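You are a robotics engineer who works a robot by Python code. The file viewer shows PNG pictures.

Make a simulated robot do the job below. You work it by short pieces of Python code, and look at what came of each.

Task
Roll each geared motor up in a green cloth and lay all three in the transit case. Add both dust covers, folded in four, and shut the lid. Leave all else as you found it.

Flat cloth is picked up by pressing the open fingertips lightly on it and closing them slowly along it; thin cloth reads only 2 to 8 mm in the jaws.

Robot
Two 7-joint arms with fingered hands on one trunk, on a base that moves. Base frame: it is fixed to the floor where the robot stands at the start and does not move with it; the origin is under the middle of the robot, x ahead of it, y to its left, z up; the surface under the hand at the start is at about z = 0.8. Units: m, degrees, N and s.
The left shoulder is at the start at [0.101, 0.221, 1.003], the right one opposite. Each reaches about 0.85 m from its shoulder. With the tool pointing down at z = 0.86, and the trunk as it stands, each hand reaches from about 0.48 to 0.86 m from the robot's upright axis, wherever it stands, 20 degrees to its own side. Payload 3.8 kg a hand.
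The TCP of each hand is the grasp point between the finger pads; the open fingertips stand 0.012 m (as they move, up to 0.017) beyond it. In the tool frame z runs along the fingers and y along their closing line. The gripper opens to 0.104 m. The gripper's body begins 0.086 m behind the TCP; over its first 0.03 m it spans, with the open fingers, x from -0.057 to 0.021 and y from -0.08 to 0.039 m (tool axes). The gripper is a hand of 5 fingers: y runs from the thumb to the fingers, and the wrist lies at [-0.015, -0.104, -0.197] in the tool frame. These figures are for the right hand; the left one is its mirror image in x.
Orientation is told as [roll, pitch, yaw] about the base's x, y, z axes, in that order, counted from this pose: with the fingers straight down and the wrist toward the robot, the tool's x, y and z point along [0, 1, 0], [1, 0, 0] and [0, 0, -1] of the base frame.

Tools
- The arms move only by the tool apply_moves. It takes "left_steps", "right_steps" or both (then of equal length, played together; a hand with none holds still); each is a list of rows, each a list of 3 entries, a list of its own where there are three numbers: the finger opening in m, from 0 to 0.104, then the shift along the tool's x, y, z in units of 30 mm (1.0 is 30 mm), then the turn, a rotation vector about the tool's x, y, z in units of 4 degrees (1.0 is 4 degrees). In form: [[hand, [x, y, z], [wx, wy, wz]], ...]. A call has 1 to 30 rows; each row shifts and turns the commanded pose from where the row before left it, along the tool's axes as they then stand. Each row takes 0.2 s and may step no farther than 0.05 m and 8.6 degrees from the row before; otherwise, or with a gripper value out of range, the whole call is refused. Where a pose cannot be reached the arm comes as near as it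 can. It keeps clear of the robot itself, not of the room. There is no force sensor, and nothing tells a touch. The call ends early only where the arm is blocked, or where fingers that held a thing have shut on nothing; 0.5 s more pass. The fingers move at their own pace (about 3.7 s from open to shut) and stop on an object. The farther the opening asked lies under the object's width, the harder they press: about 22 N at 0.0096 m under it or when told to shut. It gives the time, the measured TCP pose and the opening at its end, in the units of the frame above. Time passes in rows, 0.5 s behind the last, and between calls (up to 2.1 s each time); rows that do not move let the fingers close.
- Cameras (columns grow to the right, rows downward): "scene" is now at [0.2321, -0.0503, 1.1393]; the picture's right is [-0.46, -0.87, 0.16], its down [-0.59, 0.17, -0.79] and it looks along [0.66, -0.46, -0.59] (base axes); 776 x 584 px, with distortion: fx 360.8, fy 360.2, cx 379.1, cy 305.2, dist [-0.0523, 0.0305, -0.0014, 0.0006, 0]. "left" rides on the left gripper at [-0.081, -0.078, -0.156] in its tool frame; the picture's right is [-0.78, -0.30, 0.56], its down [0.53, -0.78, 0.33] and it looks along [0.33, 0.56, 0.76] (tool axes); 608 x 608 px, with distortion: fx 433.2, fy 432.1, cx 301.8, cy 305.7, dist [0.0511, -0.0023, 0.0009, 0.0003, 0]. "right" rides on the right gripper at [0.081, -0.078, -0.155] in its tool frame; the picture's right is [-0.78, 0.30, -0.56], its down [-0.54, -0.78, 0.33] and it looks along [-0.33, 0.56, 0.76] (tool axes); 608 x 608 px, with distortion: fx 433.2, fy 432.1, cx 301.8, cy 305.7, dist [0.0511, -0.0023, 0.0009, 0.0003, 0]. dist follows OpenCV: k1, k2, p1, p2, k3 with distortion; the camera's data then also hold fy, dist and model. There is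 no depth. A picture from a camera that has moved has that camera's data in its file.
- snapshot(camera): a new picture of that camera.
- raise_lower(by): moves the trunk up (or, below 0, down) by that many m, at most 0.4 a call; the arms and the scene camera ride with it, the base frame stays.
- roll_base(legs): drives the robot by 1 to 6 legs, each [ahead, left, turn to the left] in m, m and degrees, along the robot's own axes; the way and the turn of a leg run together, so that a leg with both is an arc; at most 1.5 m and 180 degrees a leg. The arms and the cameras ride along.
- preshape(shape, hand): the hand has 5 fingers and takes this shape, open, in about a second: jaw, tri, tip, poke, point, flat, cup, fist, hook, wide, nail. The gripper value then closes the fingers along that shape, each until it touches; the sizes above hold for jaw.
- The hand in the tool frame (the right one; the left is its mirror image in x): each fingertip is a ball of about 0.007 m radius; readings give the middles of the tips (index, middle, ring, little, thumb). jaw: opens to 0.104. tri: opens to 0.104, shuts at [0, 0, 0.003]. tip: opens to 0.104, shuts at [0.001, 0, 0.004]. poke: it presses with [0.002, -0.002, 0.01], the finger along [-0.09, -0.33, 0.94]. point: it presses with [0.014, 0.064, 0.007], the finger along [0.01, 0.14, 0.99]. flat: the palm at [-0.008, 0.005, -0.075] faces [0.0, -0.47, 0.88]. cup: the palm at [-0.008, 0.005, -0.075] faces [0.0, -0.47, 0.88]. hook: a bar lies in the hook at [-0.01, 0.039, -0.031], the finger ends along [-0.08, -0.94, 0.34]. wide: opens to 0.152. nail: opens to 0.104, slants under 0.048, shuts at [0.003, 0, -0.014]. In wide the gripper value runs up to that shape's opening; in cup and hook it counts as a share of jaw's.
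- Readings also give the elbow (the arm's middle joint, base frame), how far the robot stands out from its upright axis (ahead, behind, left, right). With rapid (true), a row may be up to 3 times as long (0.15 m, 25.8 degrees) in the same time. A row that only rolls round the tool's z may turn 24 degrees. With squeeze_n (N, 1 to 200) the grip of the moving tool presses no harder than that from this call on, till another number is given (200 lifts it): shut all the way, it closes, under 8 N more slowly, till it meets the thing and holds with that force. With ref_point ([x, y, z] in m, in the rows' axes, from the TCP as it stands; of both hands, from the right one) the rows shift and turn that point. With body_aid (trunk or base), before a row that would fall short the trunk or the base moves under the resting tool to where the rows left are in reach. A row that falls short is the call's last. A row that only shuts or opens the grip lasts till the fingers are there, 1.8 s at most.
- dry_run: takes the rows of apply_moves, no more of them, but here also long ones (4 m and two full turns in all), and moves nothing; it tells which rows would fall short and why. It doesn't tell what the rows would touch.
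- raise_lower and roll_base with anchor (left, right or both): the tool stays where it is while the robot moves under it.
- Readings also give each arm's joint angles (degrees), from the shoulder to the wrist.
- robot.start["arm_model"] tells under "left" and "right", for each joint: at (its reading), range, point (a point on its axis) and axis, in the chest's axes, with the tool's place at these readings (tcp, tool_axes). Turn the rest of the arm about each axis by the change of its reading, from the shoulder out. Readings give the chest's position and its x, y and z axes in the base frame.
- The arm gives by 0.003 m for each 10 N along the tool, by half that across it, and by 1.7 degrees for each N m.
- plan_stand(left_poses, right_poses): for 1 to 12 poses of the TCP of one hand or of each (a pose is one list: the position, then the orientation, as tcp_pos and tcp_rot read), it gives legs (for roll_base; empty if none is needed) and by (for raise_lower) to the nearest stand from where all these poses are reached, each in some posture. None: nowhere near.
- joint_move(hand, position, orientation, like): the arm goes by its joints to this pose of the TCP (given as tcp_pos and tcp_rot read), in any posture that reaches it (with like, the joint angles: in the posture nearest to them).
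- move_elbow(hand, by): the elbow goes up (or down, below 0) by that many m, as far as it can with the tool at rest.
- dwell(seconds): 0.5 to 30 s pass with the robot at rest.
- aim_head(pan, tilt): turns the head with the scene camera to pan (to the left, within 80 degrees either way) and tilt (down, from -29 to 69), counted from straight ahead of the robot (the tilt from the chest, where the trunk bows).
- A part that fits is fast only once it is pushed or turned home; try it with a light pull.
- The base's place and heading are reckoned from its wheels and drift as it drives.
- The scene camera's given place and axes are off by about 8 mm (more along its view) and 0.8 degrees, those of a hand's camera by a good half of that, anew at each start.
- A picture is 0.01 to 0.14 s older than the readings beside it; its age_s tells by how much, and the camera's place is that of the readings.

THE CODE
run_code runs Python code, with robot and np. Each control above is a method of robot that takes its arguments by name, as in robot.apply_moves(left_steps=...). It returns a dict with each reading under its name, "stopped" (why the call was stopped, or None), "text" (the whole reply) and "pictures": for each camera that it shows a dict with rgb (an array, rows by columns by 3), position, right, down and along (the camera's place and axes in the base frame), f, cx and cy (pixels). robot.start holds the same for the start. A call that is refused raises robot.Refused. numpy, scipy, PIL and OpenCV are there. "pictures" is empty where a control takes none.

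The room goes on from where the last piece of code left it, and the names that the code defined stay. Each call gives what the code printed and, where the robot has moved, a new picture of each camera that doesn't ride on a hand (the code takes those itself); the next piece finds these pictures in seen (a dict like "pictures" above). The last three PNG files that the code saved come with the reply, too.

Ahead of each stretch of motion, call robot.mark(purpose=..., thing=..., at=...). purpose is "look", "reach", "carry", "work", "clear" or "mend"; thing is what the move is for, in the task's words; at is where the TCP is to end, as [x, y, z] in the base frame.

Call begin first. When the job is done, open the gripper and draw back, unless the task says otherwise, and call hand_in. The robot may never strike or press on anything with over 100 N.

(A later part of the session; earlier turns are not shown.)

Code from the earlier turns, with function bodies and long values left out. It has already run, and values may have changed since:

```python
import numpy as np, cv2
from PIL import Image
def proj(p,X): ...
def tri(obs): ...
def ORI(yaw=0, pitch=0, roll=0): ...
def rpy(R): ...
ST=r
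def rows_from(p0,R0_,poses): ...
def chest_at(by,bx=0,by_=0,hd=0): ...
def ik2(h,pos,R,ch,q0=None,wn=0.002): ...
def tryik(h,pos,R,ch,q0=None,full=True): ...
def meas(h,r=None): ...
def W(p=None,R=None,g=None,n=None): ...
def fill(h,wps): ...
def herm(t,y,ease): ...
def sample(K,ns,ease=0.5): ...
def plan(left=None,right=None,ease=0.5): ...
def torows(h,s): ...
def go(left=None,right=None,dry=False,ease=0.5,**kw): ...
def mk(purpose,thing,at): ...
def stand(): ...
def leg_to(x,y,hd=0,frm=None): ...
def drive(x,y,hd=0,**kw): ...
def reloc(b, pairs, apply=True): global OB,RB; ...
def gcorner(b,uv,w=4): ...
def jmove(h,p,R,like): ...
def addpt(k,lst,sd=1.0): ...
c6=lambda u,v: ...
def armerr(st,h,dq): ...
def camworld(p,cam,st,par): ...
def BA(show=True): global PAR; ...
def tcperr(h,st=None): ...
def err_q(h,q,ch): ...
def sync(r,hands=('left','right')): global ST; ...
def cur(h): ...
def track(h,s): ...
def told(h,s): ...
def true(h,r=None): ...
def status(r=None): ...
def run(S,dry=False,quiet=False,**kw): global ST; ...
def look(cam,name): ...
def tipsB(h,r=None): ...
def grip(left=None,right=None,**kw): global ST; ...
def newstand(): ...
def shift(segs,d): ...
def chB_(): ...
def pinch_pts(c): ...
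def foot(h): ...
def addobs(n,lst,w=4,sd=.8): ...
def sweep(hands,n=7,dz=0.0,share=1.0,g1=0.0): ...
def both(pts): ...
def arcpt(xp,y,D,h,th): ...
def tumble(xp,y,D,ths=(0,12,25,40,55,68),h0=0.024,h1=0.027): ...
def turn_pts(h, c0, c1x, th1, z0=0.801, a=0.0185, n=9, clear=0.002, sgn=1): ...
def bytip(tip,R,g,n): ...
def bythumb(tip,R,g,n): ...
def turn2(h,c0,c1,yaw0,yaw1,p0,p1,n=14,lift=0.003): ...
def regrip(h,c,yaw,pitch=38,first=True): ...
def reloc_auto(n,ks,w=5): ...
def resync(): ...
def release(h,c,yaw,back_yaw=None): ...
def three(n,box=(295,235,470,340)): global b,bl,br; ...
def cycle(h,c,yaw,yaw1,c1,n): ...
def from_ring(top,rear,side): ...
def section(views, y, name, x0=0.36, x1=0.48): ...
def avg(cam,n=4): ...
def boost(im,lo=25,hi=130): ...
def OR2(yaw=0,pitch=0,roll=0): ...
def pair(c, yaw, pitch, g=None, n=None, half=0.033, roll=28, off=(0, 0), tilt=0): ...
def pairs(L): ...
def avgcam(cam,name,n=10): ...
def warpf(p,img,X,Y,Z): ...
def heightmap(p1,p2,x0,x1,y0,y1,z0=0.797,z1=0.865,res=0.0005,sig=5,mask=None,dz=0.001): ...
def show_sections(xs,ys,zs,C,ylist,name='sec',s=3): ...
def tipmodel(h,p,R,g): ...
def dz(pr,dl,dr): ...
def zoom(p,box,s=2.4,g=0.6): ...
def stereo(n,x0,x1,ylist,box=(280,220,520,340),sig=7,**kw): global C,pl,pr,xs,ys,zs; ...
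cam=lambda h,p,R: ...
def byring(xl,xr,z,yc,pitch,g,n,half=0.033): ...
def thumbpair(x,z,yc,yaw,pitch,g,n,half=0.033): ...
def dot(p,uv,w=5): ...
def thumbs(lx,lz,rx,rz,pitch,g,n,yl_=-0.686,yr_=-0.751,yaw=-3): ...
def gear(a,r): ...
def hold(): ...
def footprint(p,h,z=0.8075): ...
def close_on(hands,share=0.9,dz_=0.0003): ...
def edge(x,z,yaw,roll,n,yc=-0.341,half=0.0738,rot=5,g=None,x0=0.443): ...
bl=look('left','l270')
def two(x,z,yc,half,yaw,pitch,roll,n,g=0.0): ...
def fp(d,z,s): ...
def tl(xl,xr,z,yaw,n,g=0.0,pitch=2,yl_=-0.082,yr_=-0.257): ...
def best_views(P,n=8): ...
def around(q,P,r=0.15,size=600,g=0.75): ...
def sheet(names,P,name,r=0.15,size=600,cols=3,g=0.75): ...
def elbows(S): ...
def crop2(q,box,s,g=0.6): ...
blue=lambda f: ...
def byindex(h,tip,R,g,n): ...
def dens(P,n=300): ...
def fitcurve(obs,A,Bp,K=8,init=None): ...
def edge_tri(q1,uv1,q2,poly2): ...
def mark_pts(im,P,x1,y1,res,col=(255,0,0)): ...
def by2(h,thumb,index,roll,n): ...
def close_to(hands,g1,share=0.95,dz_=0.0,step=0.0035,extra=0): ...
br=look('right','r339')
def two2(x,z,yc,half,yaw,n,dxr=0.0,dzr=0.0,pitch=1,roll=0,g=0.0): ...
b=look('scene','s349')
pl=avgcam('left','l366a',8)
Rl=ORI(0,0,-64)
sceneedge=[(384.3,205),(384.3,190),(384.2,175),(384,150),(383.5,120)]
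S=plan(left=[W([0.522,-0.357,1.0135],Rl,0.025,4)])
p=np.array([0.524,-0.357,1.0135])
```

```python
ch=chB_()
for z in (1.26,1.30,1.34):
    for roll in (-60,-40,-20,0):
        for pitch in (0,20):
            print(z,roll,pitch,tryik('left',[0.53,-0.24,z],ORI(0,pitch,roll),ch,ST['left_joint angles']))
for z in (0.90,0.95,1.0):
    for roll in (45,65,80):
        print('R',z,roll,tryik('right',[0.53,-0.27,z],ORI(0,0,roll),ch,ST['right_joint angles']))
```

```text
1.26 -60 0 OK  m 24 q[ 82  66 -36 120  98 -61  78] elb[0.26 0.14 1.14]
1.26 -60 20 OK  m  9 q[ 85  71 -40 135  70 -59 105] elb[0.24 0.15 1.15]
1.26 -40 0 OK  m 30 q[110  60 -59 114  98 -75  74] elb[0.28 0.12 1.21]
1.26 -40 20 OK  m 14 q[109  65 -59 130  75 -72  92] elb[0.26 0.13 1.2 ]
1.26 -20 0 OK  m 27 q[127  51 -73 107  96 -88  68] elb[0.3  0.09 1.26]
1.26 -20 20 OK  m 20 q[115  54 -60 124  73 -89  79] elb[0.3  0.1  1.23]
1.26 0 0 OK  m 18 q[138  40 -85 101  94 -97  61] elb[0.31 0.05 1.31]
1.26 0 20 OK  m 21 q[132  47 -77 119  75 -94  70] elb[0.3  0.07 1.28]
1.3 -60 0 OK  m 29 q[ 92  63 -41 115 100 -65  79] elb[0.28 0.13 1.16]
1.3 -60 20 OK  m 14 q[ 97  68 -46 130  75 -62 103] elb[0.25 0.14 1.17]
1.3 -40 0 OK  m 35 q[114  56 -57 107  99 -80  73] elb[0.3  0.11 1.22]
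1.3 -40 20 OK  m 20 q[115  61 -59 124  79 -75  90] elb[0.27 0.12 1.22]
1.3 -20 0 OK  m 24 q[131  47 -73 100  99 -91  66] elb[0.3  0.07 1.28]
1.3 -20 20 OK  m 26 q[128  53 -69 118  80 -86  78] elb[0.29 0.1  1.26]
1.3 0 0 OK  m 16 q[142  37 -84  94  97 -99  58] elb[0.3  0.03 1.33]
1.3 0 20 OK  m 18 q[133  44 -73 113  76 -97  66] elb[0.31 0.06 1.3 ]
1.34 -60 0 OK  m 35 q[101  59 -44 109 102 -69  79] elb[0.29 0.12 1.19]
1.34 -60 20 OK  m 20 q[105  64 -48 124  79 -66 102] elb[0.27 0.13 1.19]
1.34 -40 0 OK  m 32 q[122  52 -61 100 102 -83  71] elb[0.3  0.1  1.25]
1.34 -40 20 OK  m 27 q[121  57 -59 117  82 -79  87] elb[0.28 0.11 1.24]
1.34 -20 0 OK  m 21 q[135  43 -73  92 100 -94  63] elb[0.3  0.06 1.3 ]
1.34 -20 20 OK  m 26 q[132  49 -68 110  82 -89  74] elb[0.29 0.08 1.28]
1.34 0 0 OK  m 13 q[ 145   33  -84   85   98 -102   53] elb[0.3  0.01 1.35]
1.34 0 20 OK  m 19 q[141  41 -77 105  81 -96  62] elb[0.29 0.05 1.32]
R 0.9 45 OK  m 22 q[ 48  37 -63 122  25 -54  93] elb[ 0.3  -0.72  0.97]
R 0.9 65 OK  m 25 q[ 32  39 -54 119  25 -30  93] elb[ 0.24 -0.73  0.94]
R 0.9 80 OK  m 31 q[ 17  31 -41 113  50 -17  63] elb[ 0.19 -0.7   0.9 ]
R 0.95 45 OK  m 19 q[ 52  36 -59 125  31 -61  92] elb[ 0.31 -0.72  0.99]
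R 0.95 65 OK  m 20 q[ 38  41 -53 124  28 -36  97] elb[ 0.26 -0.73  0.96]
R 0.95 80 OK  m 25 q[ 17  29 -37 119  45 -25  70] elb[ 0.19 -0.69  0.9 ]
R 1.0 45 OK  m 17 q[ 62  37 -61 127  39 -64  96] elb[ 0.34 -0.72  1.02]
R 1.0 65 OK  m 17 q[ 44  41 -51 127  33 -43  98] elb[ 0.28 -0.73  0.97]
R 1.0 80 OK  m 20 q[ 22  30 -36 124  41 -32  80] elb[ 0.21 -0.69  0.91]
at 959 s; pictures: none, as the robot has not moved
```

```python
mk('mend','blue dust cover',[0.53,-0.23,1.33])
L=[(W([0.525,-0.305,1.135],ORI(0,0,-57),0.0,5),W([0.55,-0.41,1.15],ORI(42,2,0),0.004,5)),
   (W([0.528,-0.275,1.225],ORI(0,0,-48),0.0,5),W([0.55,-0.42,1.17],ORI(38,2,5),0.028,5)),
   (W([0.53,-0.23,1.33],ORI(0,0,-35),0.0,7),W([0.53,-0.42,1.12],ORI(12,0,40),0.028,7))]
S=plan(**pairs(L)); elbows(S)
if run(S,dry=True): run(S)
robot.dwell(seconds=1.0)
three(370,(200,0,560,420))
```

```text
left elbow zmin 1.03 end [0.34 0.07 1.22] margin 10.0 j 3 qend [109.  45. -43. 100.  91. -97.  70.]
right elbow zmin 1.13 end [ 0.27 -0.81  1.13] margin 21.0 j 3 qend [ 79.  64. -50. 123.  91. -62.  60.]
17 rows: every row is in reach
left B [ 0.5293 -0.2313  1.3292] lag [-0.7 -1.2 -1. ] ang 0.2 w 0.0017 q [108  44 -40 100  90 -99  70] elb [0.34 0.07 1.21]
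right B [ 0.5304 -0.4211  1.121 ] lag [ 0.3 -1.   0.9] ang 0.1 w 0.0284 q [ 76  63 -46 122  91 -64  59] elb [ 0.27 -0.81  1.12]
t 963.1 stopped None
at 966 s; pictures: scene, r370.png, s370.png, c1.png
```

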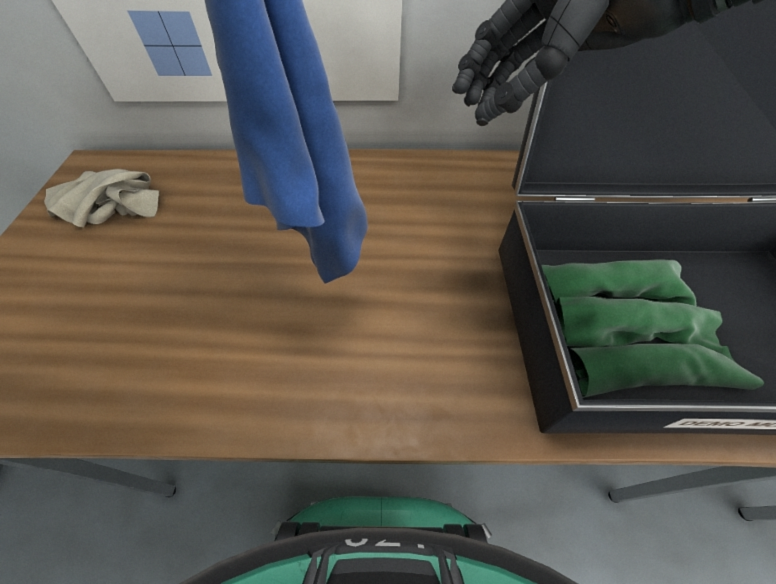

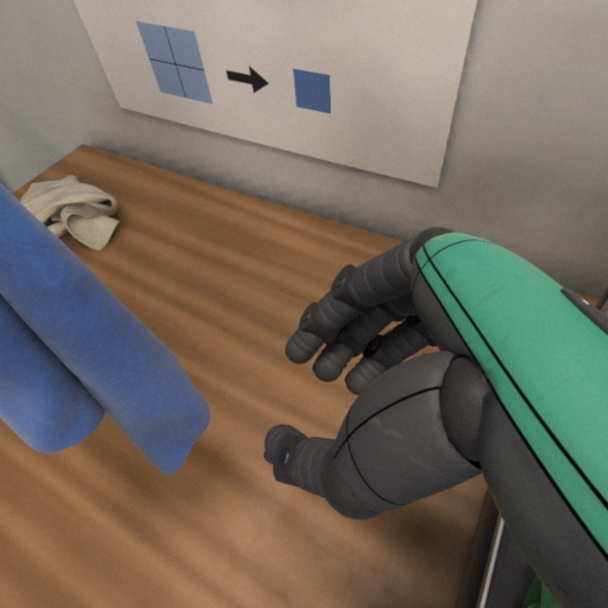

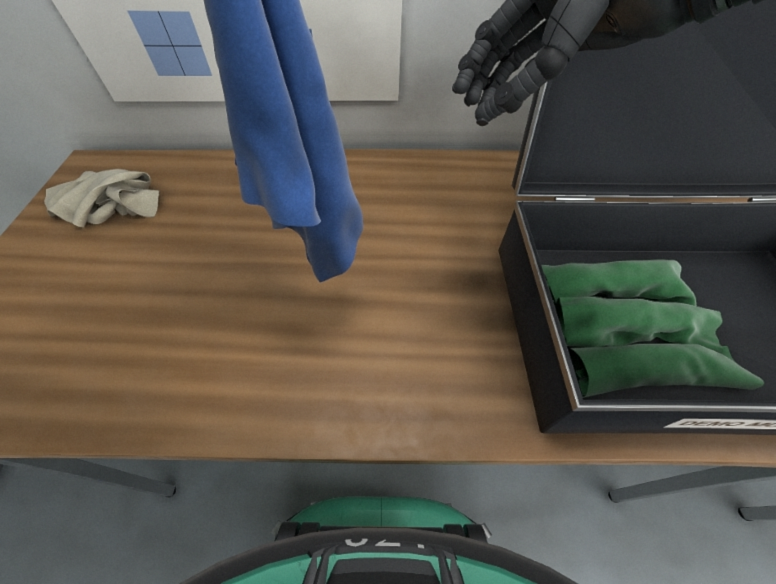

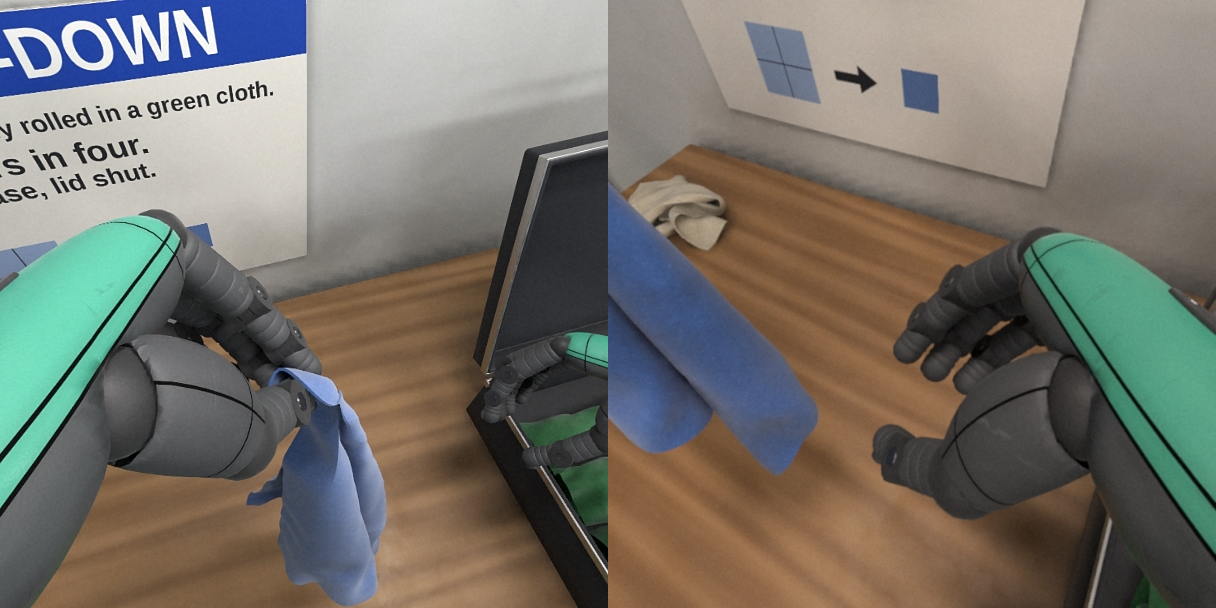

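```python
three(371,(200,0,560,420))
Image.fromarray(np.hstack([crop2(b,(190,0,400,300),3),crop2(bl,(220,330,420,608),900/278)[:900]])).save('c0.png')
Image.fromarray(crop2(br,(0,150,300,520),2.5)).save('c1.png')
Image.fromarray(crop2(bl,(230,340,380,460),6)).save('c2.png')
```

```text
at 968 s; pictures: c0.png, c1.png, c2.png
```

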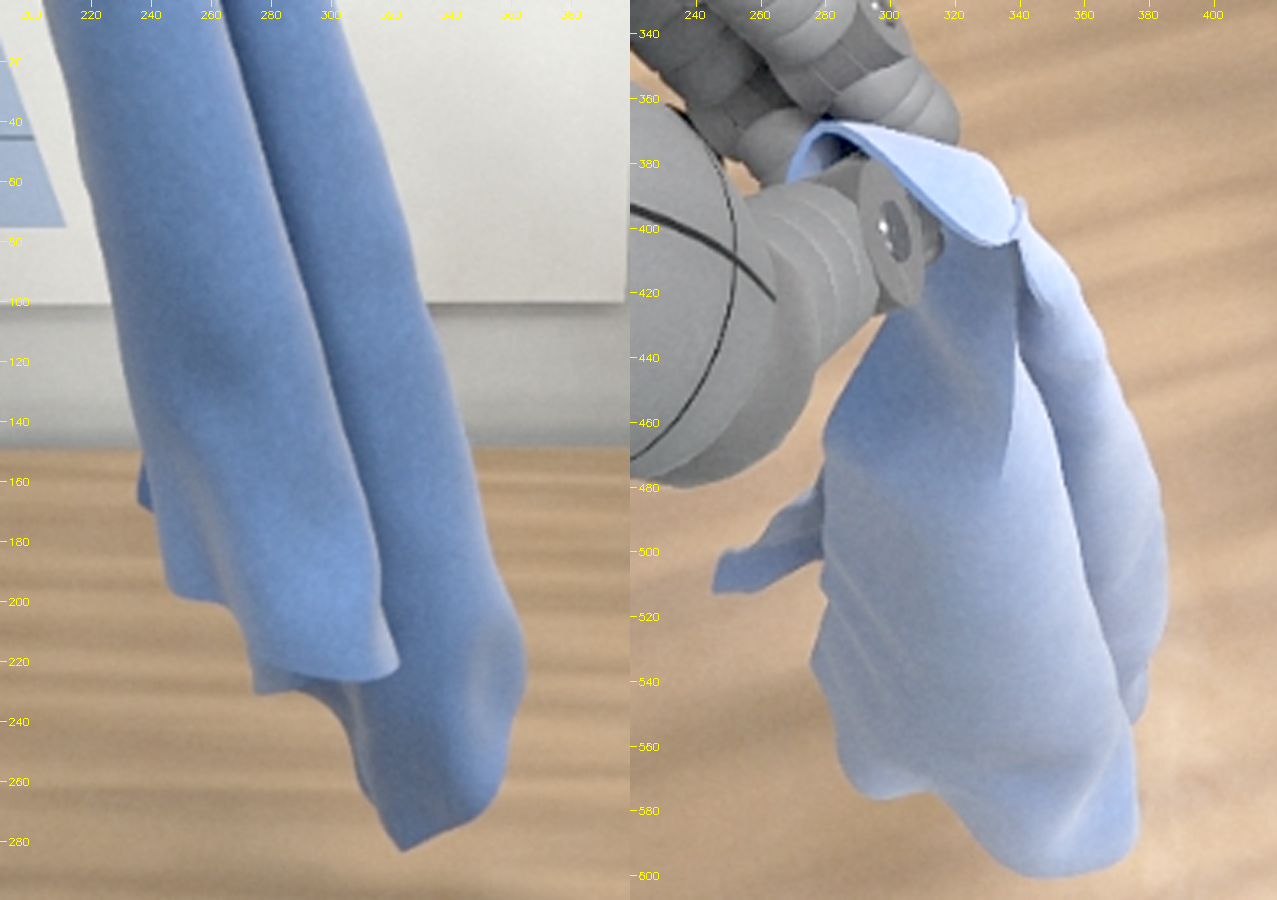

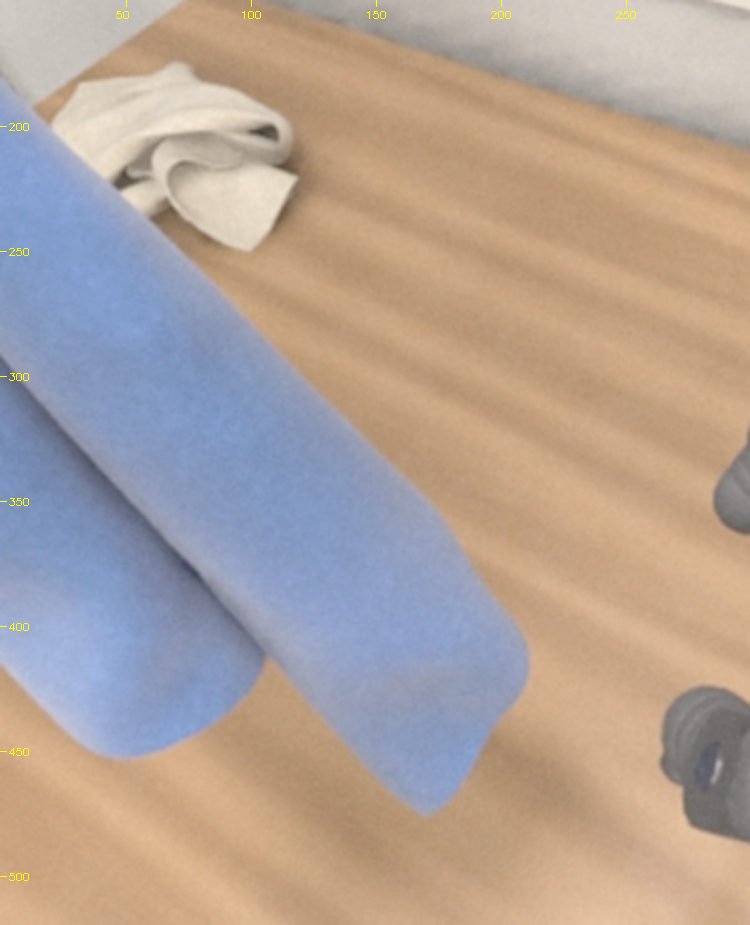

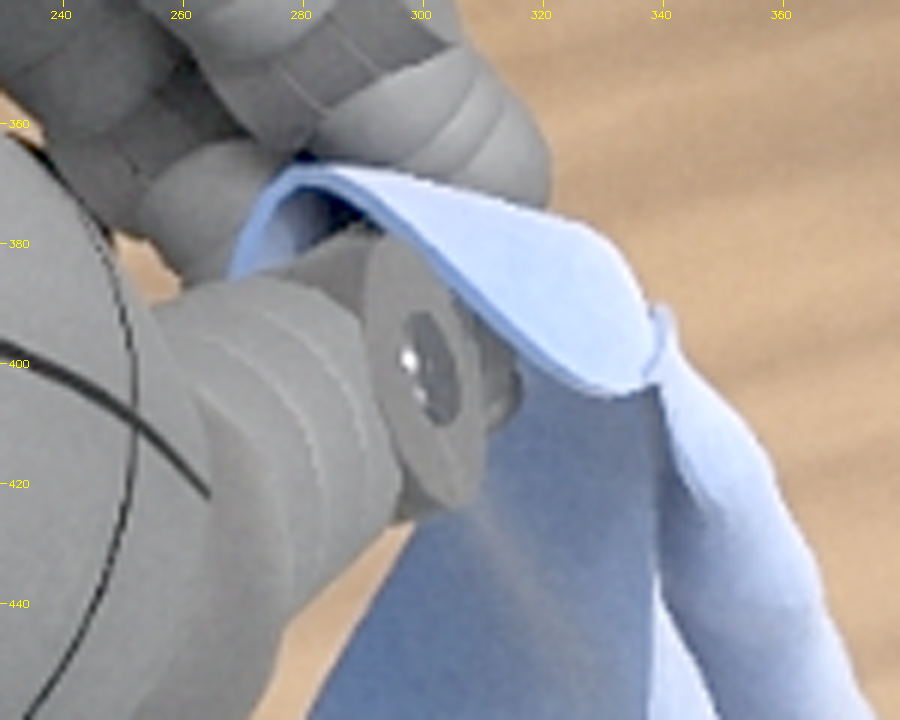

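```python
P0=true('left')[0]
def rep(n,o):
    X,e=tri(o); print(n,X,[list(v) for v in e],'dist from pinch',np.linalg.norm(X-P0).round(3), 'in L',proj(bl,X).round(),'in R',proj(br,X).round(),'in S',proj(b,X).round())
rep('low',[(b,(323,283)),(br,(170,474))])
rep('far flap',[(b,(236,167)),(bl,(246,512))])
rep('near left',[(b,(246,198)),(bl,(276,535))])
rep('near left2',[(b,(246,198)),(bl,(290,574))])
rep('near mid',[(b,(274,230)),(bl,(290,574))])
rep('near right',[(b,(300,226)),(bl,(352,600))])
rep('near right',[(b,(300,226)),(br,(50,452))])
rep('near right2',[(b,(322,221)),(br,(100,425))])
rep('far right',[(b,(364,222)),(br,(210,412))])
print(b['position'],bl['position'],br['position'])
```

```text
low [ 0.499  -0.2696  0.8867] [[np.float64(6.0), np.float64(3.7)], [np.float64(-5.7), np.float64(-8.4)]] dist from pinch 0.445 in L [344. 560.] in R [164. 466.] in S [329. 287.]
far flap [ 0.5535 -0.1781  1.0336] [[np.float64(-0.1), np.float64(0.0)], [np.float64(0.1), np.float64(-0.1)]] dist from pinch 0.301 in L [246. 512.] in R [ 60. 294.] in S [236. 167.]
near left [ 0.5261 -0.1955  1.0158] [[np.float64(4.8), np.float64(-1.7)], [np.float64(-4.1), np.float64(4.6)]] dist from pinch 0.315 in L [272. 540.] in R [ 61. 340.] in S [251. 196.]
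near left2 [ 0.4926 -0.2052  1.0409] [[np.float64(-0.3), np.float64(0.1)], [np.float64(0.3), np.float64(-0.3)]] dist from pinch 0.292 in L [290. 574.] in R [ 13. 362.] in S [246. 198.]
near mid [ 0.4998 -0.2116  0.9873] [[np.float64(-6.8), np.float64(2.1)], [np.float64(6.1), np.float64(-6.3)]] dist from pinch 0.344 in L [296. 568.] in R [ 67. 392.] in S [267. 232.]
near right [ 0.4617 -0.2565  1.0308] [[np.float64(-5.6), np.float64(1.9)], [np.float64(4.8), np.float64(-5.0)]] dist from pinch 0.307 in L [357. 595.] in R [ 35. 439.] in S [294. 228.]
near right [ 0.4617 -0.2653  1.0294] [[np.float64(3.7), np.float64(3.0)], [np.float64(-4.0), np.float64(-5.8)]] dist from pinch 0.309 in L [366. 591.] in R [ 46. 446.] in S [304. 229.]
near right2 [ 0.4883 -0.2776  1.0158] [[np.float64(-0.7), np.float64(-0.6)], [np.float64(0.7), np.float64(1.2)]] dist from pinch 0.319 in L [366. 554.] in R [101. 426.] in S [321. 220.]
far right [ 0.5416 -0.3166  0.9654] [[np.float64(-1.1), np.float64(-0.9)], [np.float64(1.1), np.float64(1.8)]] dist from pinch 0.374 in L [375. 495.] in R [211. 414.] in S [363. 221.]
[ 0.20950712 -0.34176846  1.27533168] [ 0.45789872 -0.20960076  1.49429871] [ 0.46370434 -0.4737682   1.29232332]
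at 968 s; pictures: none, as the robot has not moved
```

```python
ch=chB_()
for pos in ([0.53,-0.23,1.29],[0.55,-0.15,1.29]):
  print(pos)
  for roll,pitch in ((-35,0),(0,0),(0,25),(-20,25),(20,25),(0,45),(-60,0)):
    print(roll,pitch,[ (yaw,tryik('left',pos,ORI(yaw,pitch,roll),ch,ST['left_joint angles'],False)) for yaw in (-150,-130,-110,-90,-70,-45,0,45,70,90,110)])
for pos in ([0.52,-0.25,0.95],[0.56,-0.2,0.95]):
  print('R',pos)
  for roll in (30,65,90):
    print(roll,[ (yaw,tryik('right',pos,ORI(yaw,0,roll),ch,ST['right_joint angles'],False)) for yaw in (-130,-110,-90,-60,-30,0,30,45,60,90)])
```

```text
[0.53, -0.23, 1.29]
-35 0 [(-150, '  -'), (-130, '  -'), (-110, '  -'), (-90, '  -'), (-70, '  8'), (-45, ' 23'), (0, ' 33'), (45, ' 15'), (70, '  6'), (90, '  1'), (110, '  1')]
0 0 [(-150, '  -'), (-130, '  -'), (-110, '  5'), (-90, ' 14'), (-70, ' 21'), (-45, ' 24'), (0, ' 16'), (45, '  3'), (70, '  1'), (90, '  1'), (110, '  -')]
0 25 [(-150, '  -'), (-130, '  -'), (-110, ' 11'), (-90, ' 25'), (-70, ' 36'), (-45, ' 32'), (0, ' 22'), (45, '  2'), (70, '  1'), (90, '  -'), (110, '  -')]
-20 25 [(-150, '  -'), (-130, '  -'), (-110, '  2'), (-90, ' 18'), (-70, ' 31'), (-45, ' 37'), (0, ' 20'), (45, '  4'), (70, '  1'), (90, '  -'), (110, '  -')]
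20 25 [(-150, '  -'), (-130, '  4'), (-110, ' 19'), (-90, ' 32'), (-70, ' 37'), (-45, ' 26'), (0, ' 16'), (45, '  1'), (70, '  1'), (90, '  -'), (110, '  -')]
0 45 [(-150, '  -'), (-130, '  1'), (-110, ' 16'), (-90, ' 31'), (-70, ' 36'), (-45, ' 18'), (0, '  9'), (45, '  1'), (70, '  -'), (90, '  -'), (110, '  -')]
-60 0 [(-150, '  -'), (-130, '  -'), (-110, '  -'), (-90, '  -'), (-70, '  3'), (-45, ' 23'), (0, ' 28'), (45, ' 12'), (70, '  7'), (90, '  -'), (110, '  -')]
[0.55, -0.15, 1.29]
-35 0 [(-150, '  -'), (-130, '  -'), (-110, '  -'), (-90, '  -'), (-70, '  1'), (-45, ' 16'), (0, ' 32'), (45, ' 16'), (70, '  5'), (90, '  1'), (110, '  1')]
0 0 [(-150, '  -'), (-130, '  -'), (-110, '  1'), (-90, '  8'), (-70, ' 16'), (-45, ' 21'), (0, ' 16'), (45, '  3'), (70, '  1'), (90, '  1'), (110, '  -')]
0 25 [(-150, '  -'), (-130, '  -'), (-110, '  1'), (-90, ' 17'), (-70, ' 30'), (-45, ' 38'), (0, ' 25'), (45, '  2'), (70, '  1'), (90, '  -'), (110, '  -')]
-20 25 [(-150, '  -'), (-130, '  -'), (-110, '  -'), (-90, '  9'), (-70, ' 24'), (-45, ' 36'), (0, ' 23'), (45, '  4'), (70, '  1'), (90, '  1'), (110, '  -')]
20 25 [(-150, '  -'), (-130, '  -'), (-110, ' 11'), (-90, ' 25'), (-70, ' 37'), (-45, ' 31'), (0, ' 19'), (45, '  1'), (70, '  1'), (90, '  -'), (110, '  -')]
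0 45 [(-150, '  -'), (-130, '  -'), (-110, '  5'), (-90, ' 22'), (-70, ' 40'), (-45, ' 26'), (0, '  9'), (45, '  1'), (70, '  1'), (90, '  -'), (110, '  -')]
-60 0 [(-150, '  -'), (-130, '  -'), (-110, '  -'), (-90, '  -'), (-70, '  -'), (-45, ' 14'), (0, ' 37'), (45, ' 14'), (70, ' 10'), (90, '  1'), (110, '  -')]
R [0.52, -0.25, 0.95]
30 [(-130, '  -'), (-110, '  -'), (-90, '  -'), (-60, '  1'), (-30, ' 18'), (0, ' 22'), (30, ' 32'), (45, ' 41'), (60, ' 48'), (90, ' 32')]
65 [(-130, '  -'), (-110, '  -'), (-90, '  1'), (-60, ' 17'), (-30, ' 15'), (0, ' 20'), (30, ' 40'), (45, ' 49'), (60, ' 38'), (90, '  -')]
90 [(-130, '  -'), (-110, '  -'), (-90, '  4'), (-60, ' 11'), (-30, ' 23'), (0, ' 28'), (30, ' 43'), (45, ' 38'), (60, ' 30'), (90, '  -')]
R [0.56, -0.2, 0.95]
30 [(-130, '  -'), (-110, '  -'), (-90, '  -'), (-60, '  9'), (-30, ' 21'), (0, ' 37'), (30, ' 45'), (45, ' 42'), (60, ' 36'), (90, ' 17')]
65 [(-130, '  -'), (-110, '  -'), (-90, '  -'), (-60, ' 12'), (-30, ' 28'), (0, ' 32'), (30, ' 46'), (45, ' 35'), (60, ' 26'), (90, '  -')]
90 [(-130, '  -'), (-110, '  -'), (-90, '  -'), (-60, '  8'), (-30, ' 21'), (0, ' 40'), (30, ' 37'), (45, ' 27'), (60, ' 15'), (90, '  -')]
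at 968 s; pictures: none, as the robot has not moved
```

```python
mk('mend','blue dust cover',[0.54,-0.36,1.02])
L=[(W([0.53,-0.2,1.31],ORI(-85,20,5),0.0,14),W([0.54,-0.36,1.02],ORI(25,0,60),0.028,14))]
S=plan(**pairs(L),ease=0.0); elbows(S)
if run(S,dry=True): run(S)
robot.dwell(seconds=1.5)
three(372,(200,0,560,420))
Image.fromarray(b['rgb']).save('c2.png')
```

```text
left elbow zmin 1.18 end [0.36 0.05 1.18] margin 17.0 j 5 qend [ 99.  39. -31.  83. 115. -98. -27.]
right elbow zmin 1.04 end [ 0.28 -0.78  1.04] margin 21.0 j 3 qend [ 55.  53. -48. 112. 105. -46.  33.]
14 rows: every row is in reach
left B [ 0.5293 -0.2012  1.31  ] lag [-0.6 -0.9 -0.3] ang 0.5 w 0.0017 q [  96   36  -25   83  111 -102  -25] elb [0.37 0.04 1.17]
right B [ 0.5402 -0.3603  1.0201] lag [ 0.2 -0.3  0.1] ang 0.5 w 0.0284 q [ 55  53 -49 111 106 -46  31] elb [ 0.28 -0.78  1.04]
t 971.7 stopped None
at 975 s; pictures: scene, s372.png, c1.png, c2.png
```

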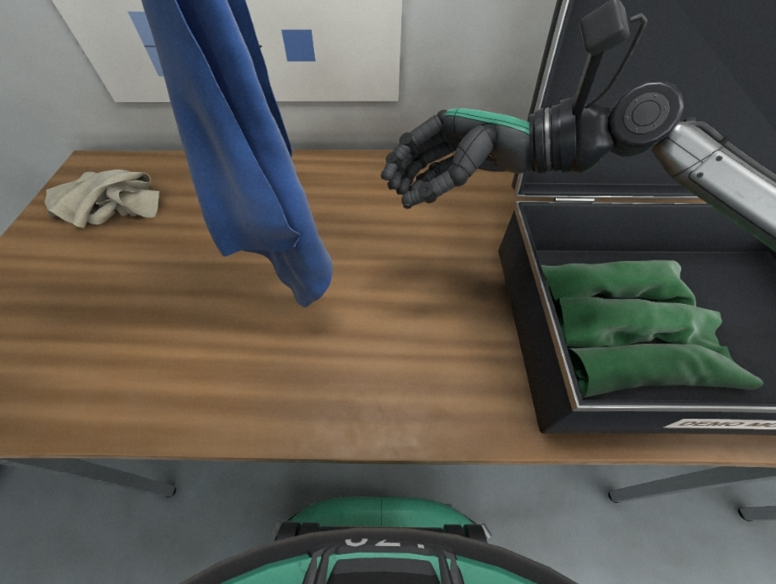

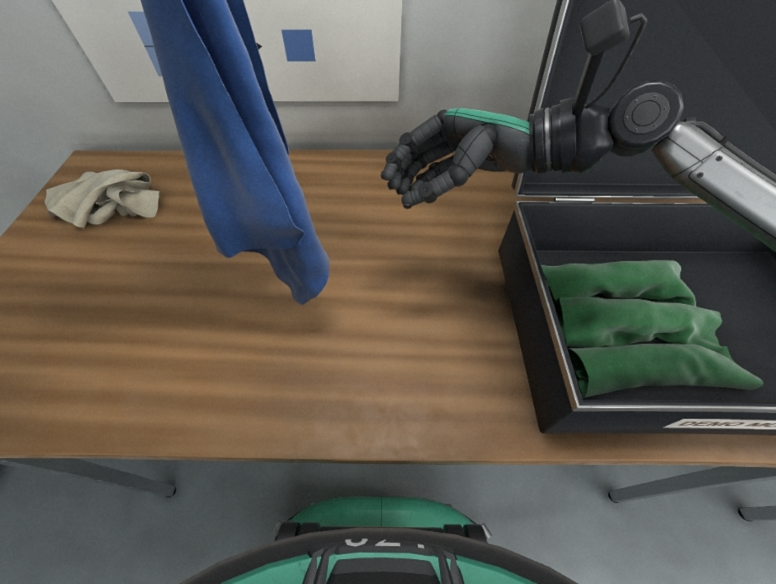

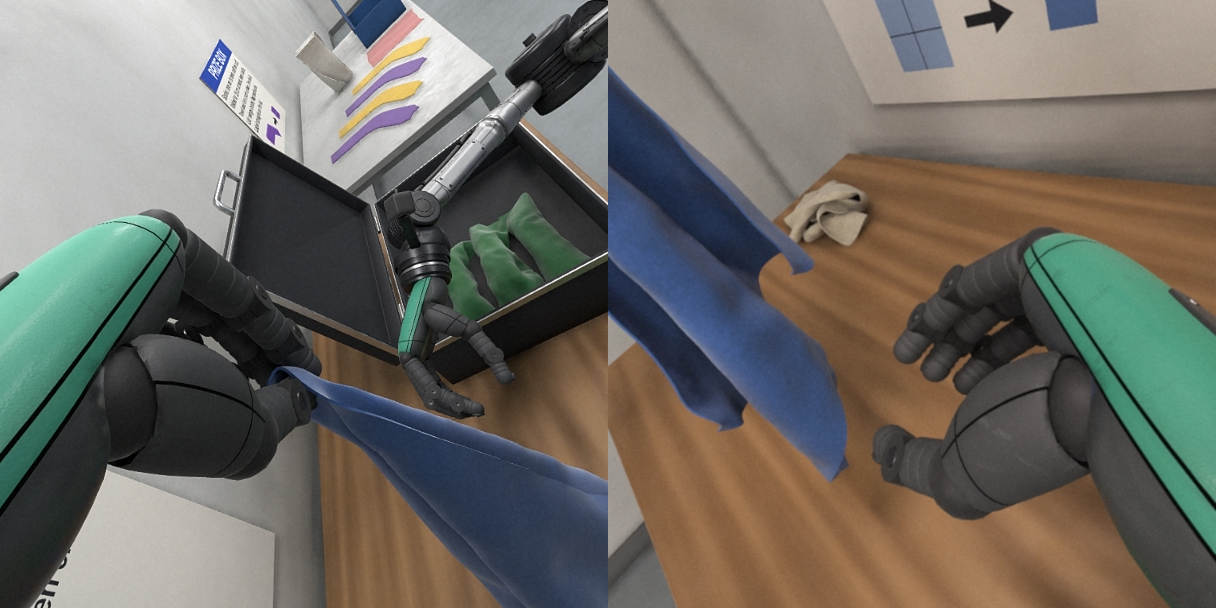

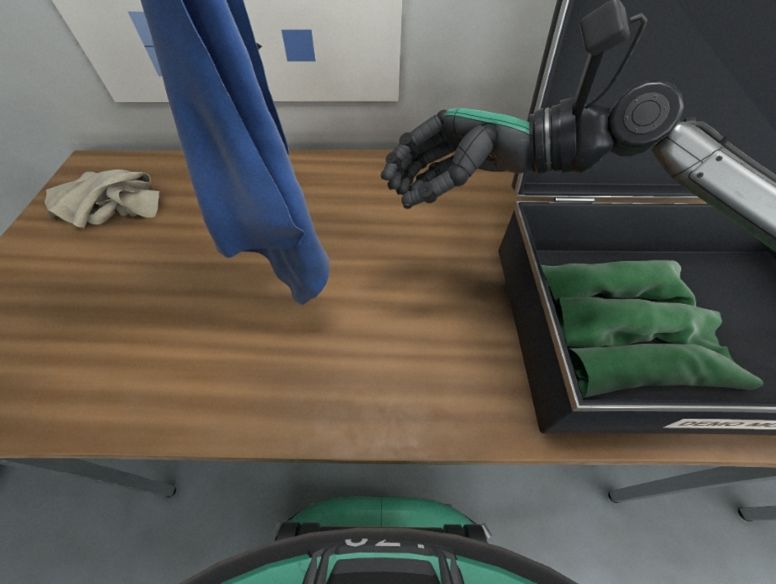

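```python
three(373,(200,0,560,420))
Image.fromarray(np.hstack([crop2(b,(190,120,350,320),4.5),crop2(br,(20,210,260,510),3)])).save('c0.png')
Image.fromarray(crop2(bl,(260,340,608,608),3)).save('c1.png')
Image.fromarray(np.hstack([crop2(b,(270,200,330,270),10),crop2(br,(80,375,160,445),10)])).save('c2.png')
```

```text
at 979 s; pictures: c0.png, c1.png, c2.png
```

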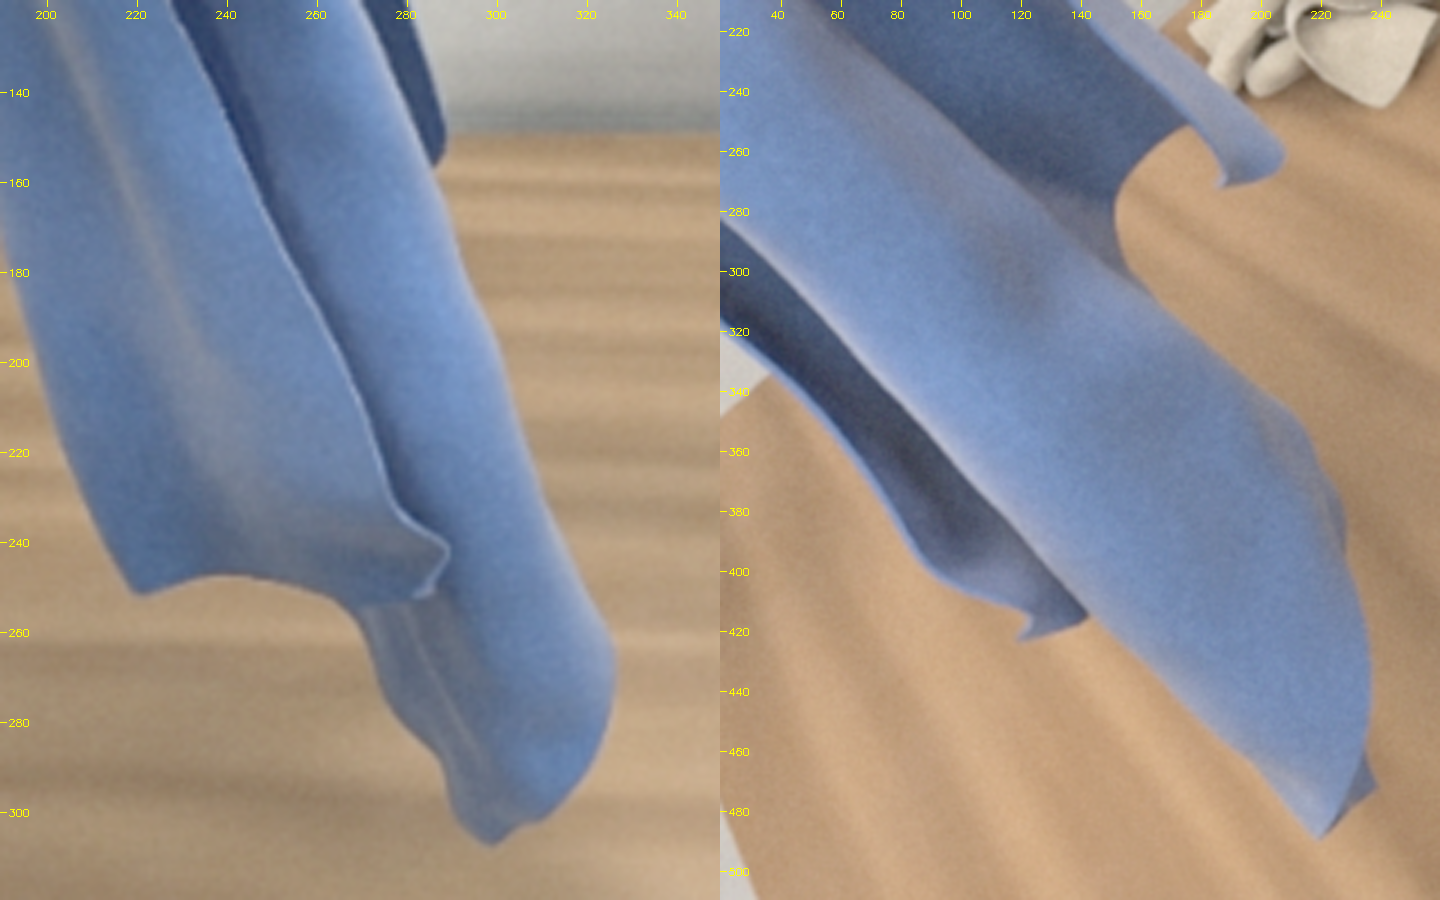

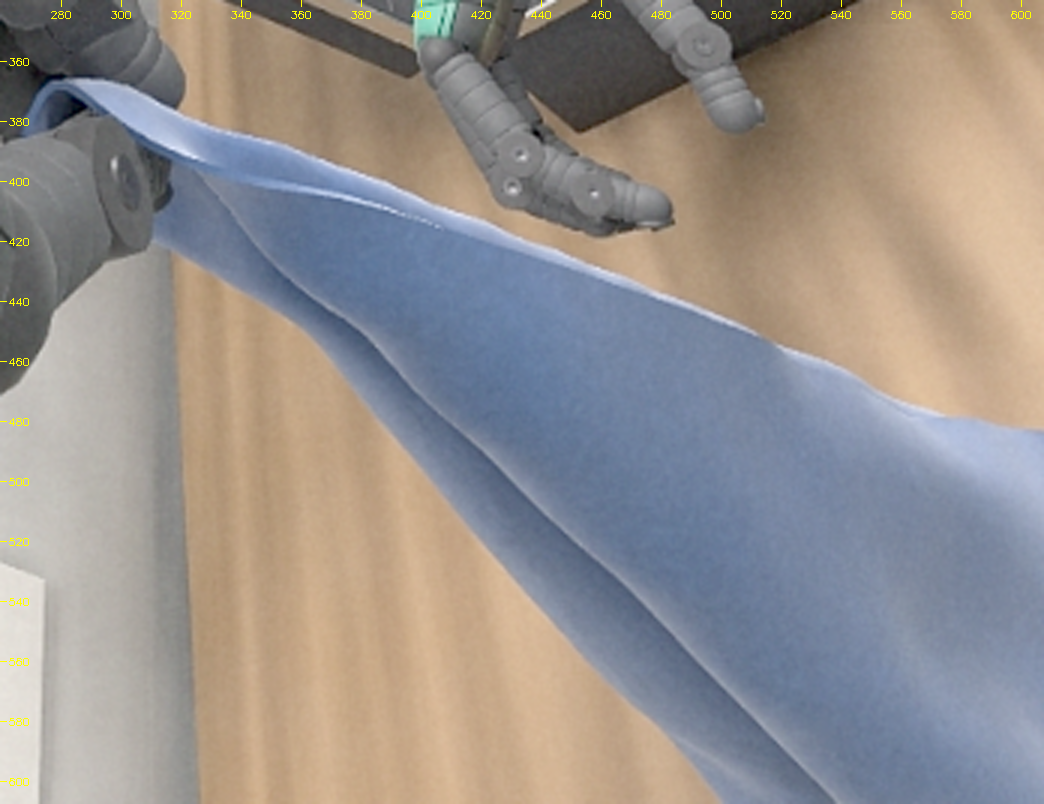

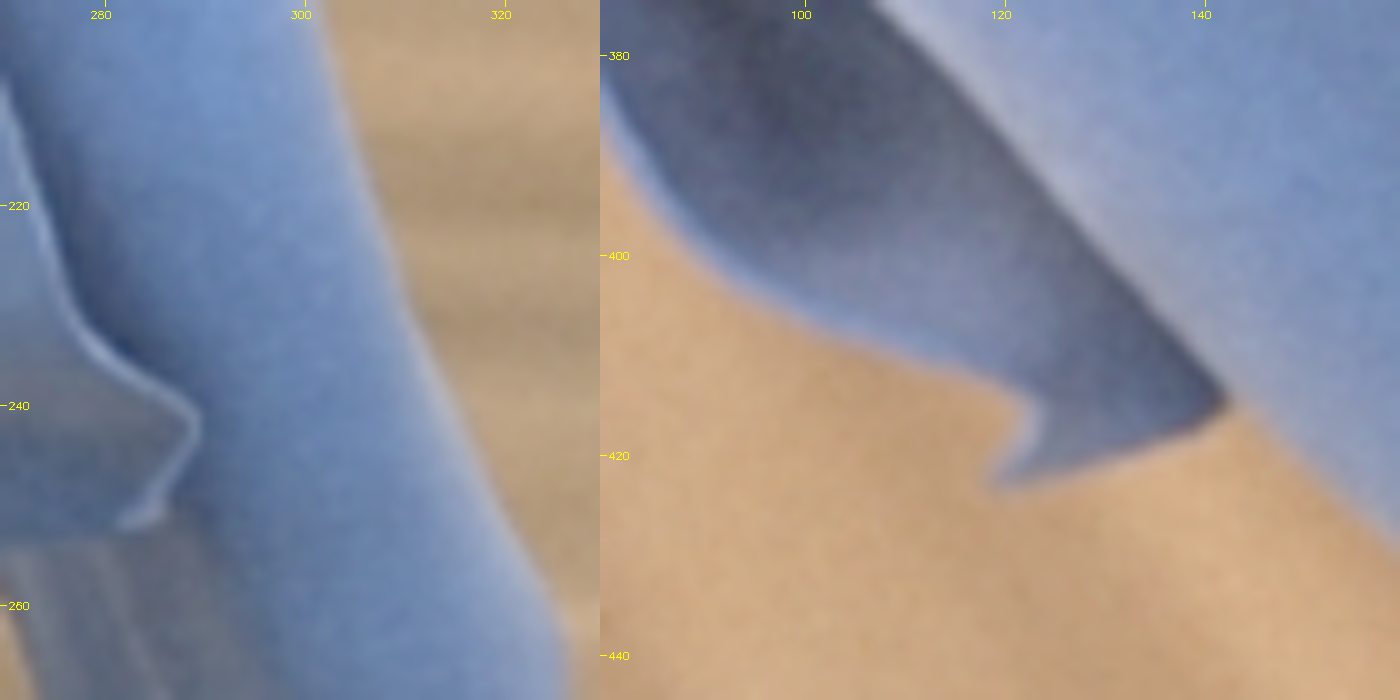

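```python
ims=[]
for i in range(8):
    r_=robot.snapshot(camera='scene'); ims.append(crop2(r_['pictures']['scene'],(240,200,340,320),3))
    print(r_.get('time_s'),end=' ')
Image.fromarray(np.vstack([np.hstack(ims[:4]),np.hstack(ims[4:])])).save('c0.png')
```

```text
None None None None None None None None
at 979 s; pictures: c0.png
```

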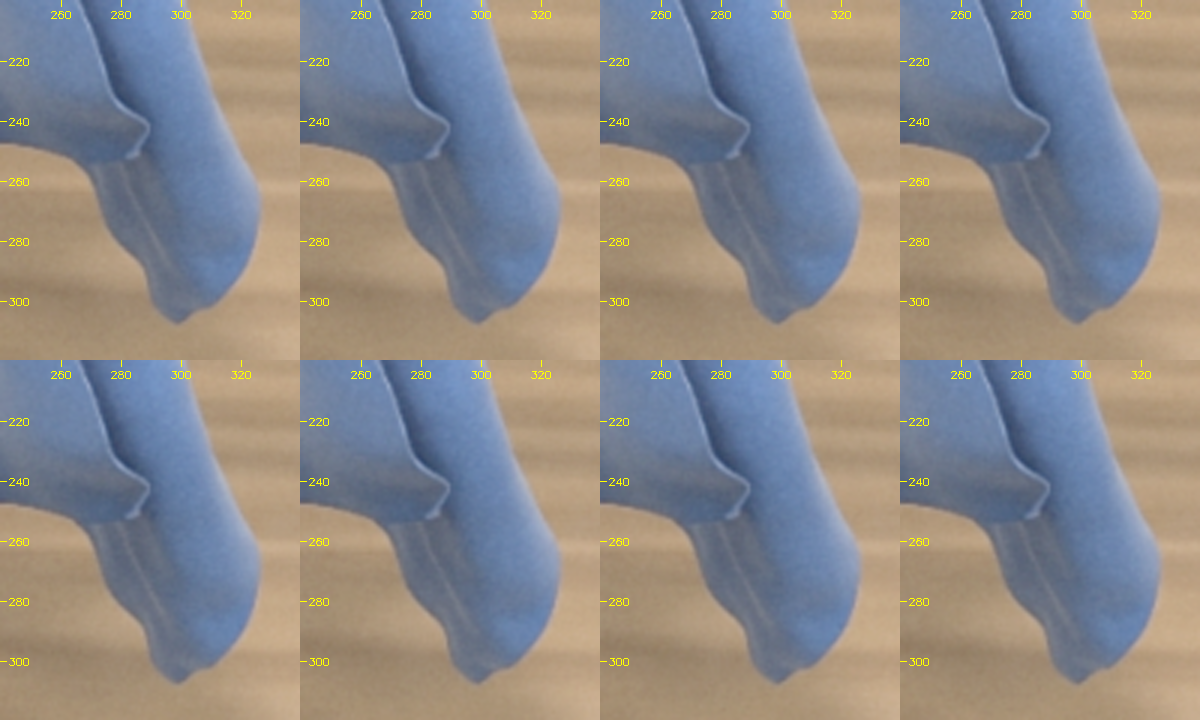

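```python
P0=true('left')[0]
rep('C2 tip',[(b,(284,251.5)),(br,(118.5,423))])
rep('kink',[(b,(289,241.5)),(br,(124,415))])
rep('bend',[(b,(277,231)),(br,(90,401))])
for uv in [(272,214),(263,193),(250,168),(240,146)]:
    print(uv,edge_tri(b,uv,br,[(0,302),(20,316),(37,332),(55,352),(70,372),(82,391),(90,401)]))
rep('far flap',[(b,(288,150)),(br,(188,271))])
rep('low',[(b,(299,307)),(br,(239,472))])
print('hem',edge_tri(b,(272,253),br,[(118.5,423),(130,420),(142,415),(160,408)]))
print('lobe R silhouette', [edge_tri(b,uv,br,[(120,275),(160,307),(190,330),(215,352),(228,395),(237,440)]) for uv in [(300,205),(312,235),(326,265)]])
robot.dwell(seconds=2.0)
three(374)
Image.fromarray(np.hstack([crop2(b,(190,120,350,320),4.5),crop2(br,(20,210,260,510),3)])).save('c0.png')
Image.fromarray(np.hstack([crop2(b,(270,200,330,270),10),crop2(br,(80,375,160,445),10)])).save('c2.png')
```

```text
C2 tip [ 0.4696 -0.2364  0.9874] [[np.float64(0.9), np.float64(1.1)], [np.float64(-0.7), np.float64(-2.3)]] dist from pinch 0.33 in L [654. 504.] in R [118. 421.] in S [285. 253.]
kink [ 0.4766 -0.2428  0.9944] [[np.float64(1.4), np.float64(1.8)], [np.float64(-1.2), np.float64(-3.8)]] dist from pinch 0.323 in L [635. 495.] in R [123. 411.] in S [290. 243.]
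bend [ 0.4716 -0.2355  1.0142] [[np.float64(1.7), np.float64(2.3)], [np.float64(-1.5), np.float64(-4.5)]] dist from pinch 0.303 in L [639. 495.] in R [ 88. 397.] in S [279. 233.]
(272, 214) (array([ 0.4772, -0.2328,  1.0349]), np.float64(0.1))
(263, 193) (array([ 0.4821, -0.2286,  1.0564]), np.float64(0.0))
(250, 168) (array([ 0.4836, -0.2236,  1.0822]), np.float64(0.5))
(240, 146) (array([ 0.4874, -0.2212,  1.0907]), np.float64(43.9))
far flap [ 0.5659 -0.2388  1.0386] [[np.float64(3.4), np.float64(6.8)], [np.float64(-4.6), np.float64(-11.9)]] dist from pinch 0.276 in L [498. 516.] in R [183. 259.] in S [291. 157.]
low [ 0.4885 -0.2252  0.85  ] [[np.float64(1.2), np.float64(1.2)], [np.float64(-0.9), np.float64(-2.8)]] dist from pinch 0.462 in L [687. 573.] in R [238. 469.] in S [300. 308.]
hem (array([ 0.4849, -0.217 ,  0.964 ]), np.float64(15.0))
lobe R silhouette [(array([ 0.5398, -0.2439,  0.9925]), np.float64(0.1)), (array([ 0.5295, -0.2532,  0.954 ]), np.float64(0.5)), (array([ 0.5065, -0.2688,  0.9249]), np.float64(2.9))]
at 982 s; pictures: scene, c1.png, c0.png, c2.png
```

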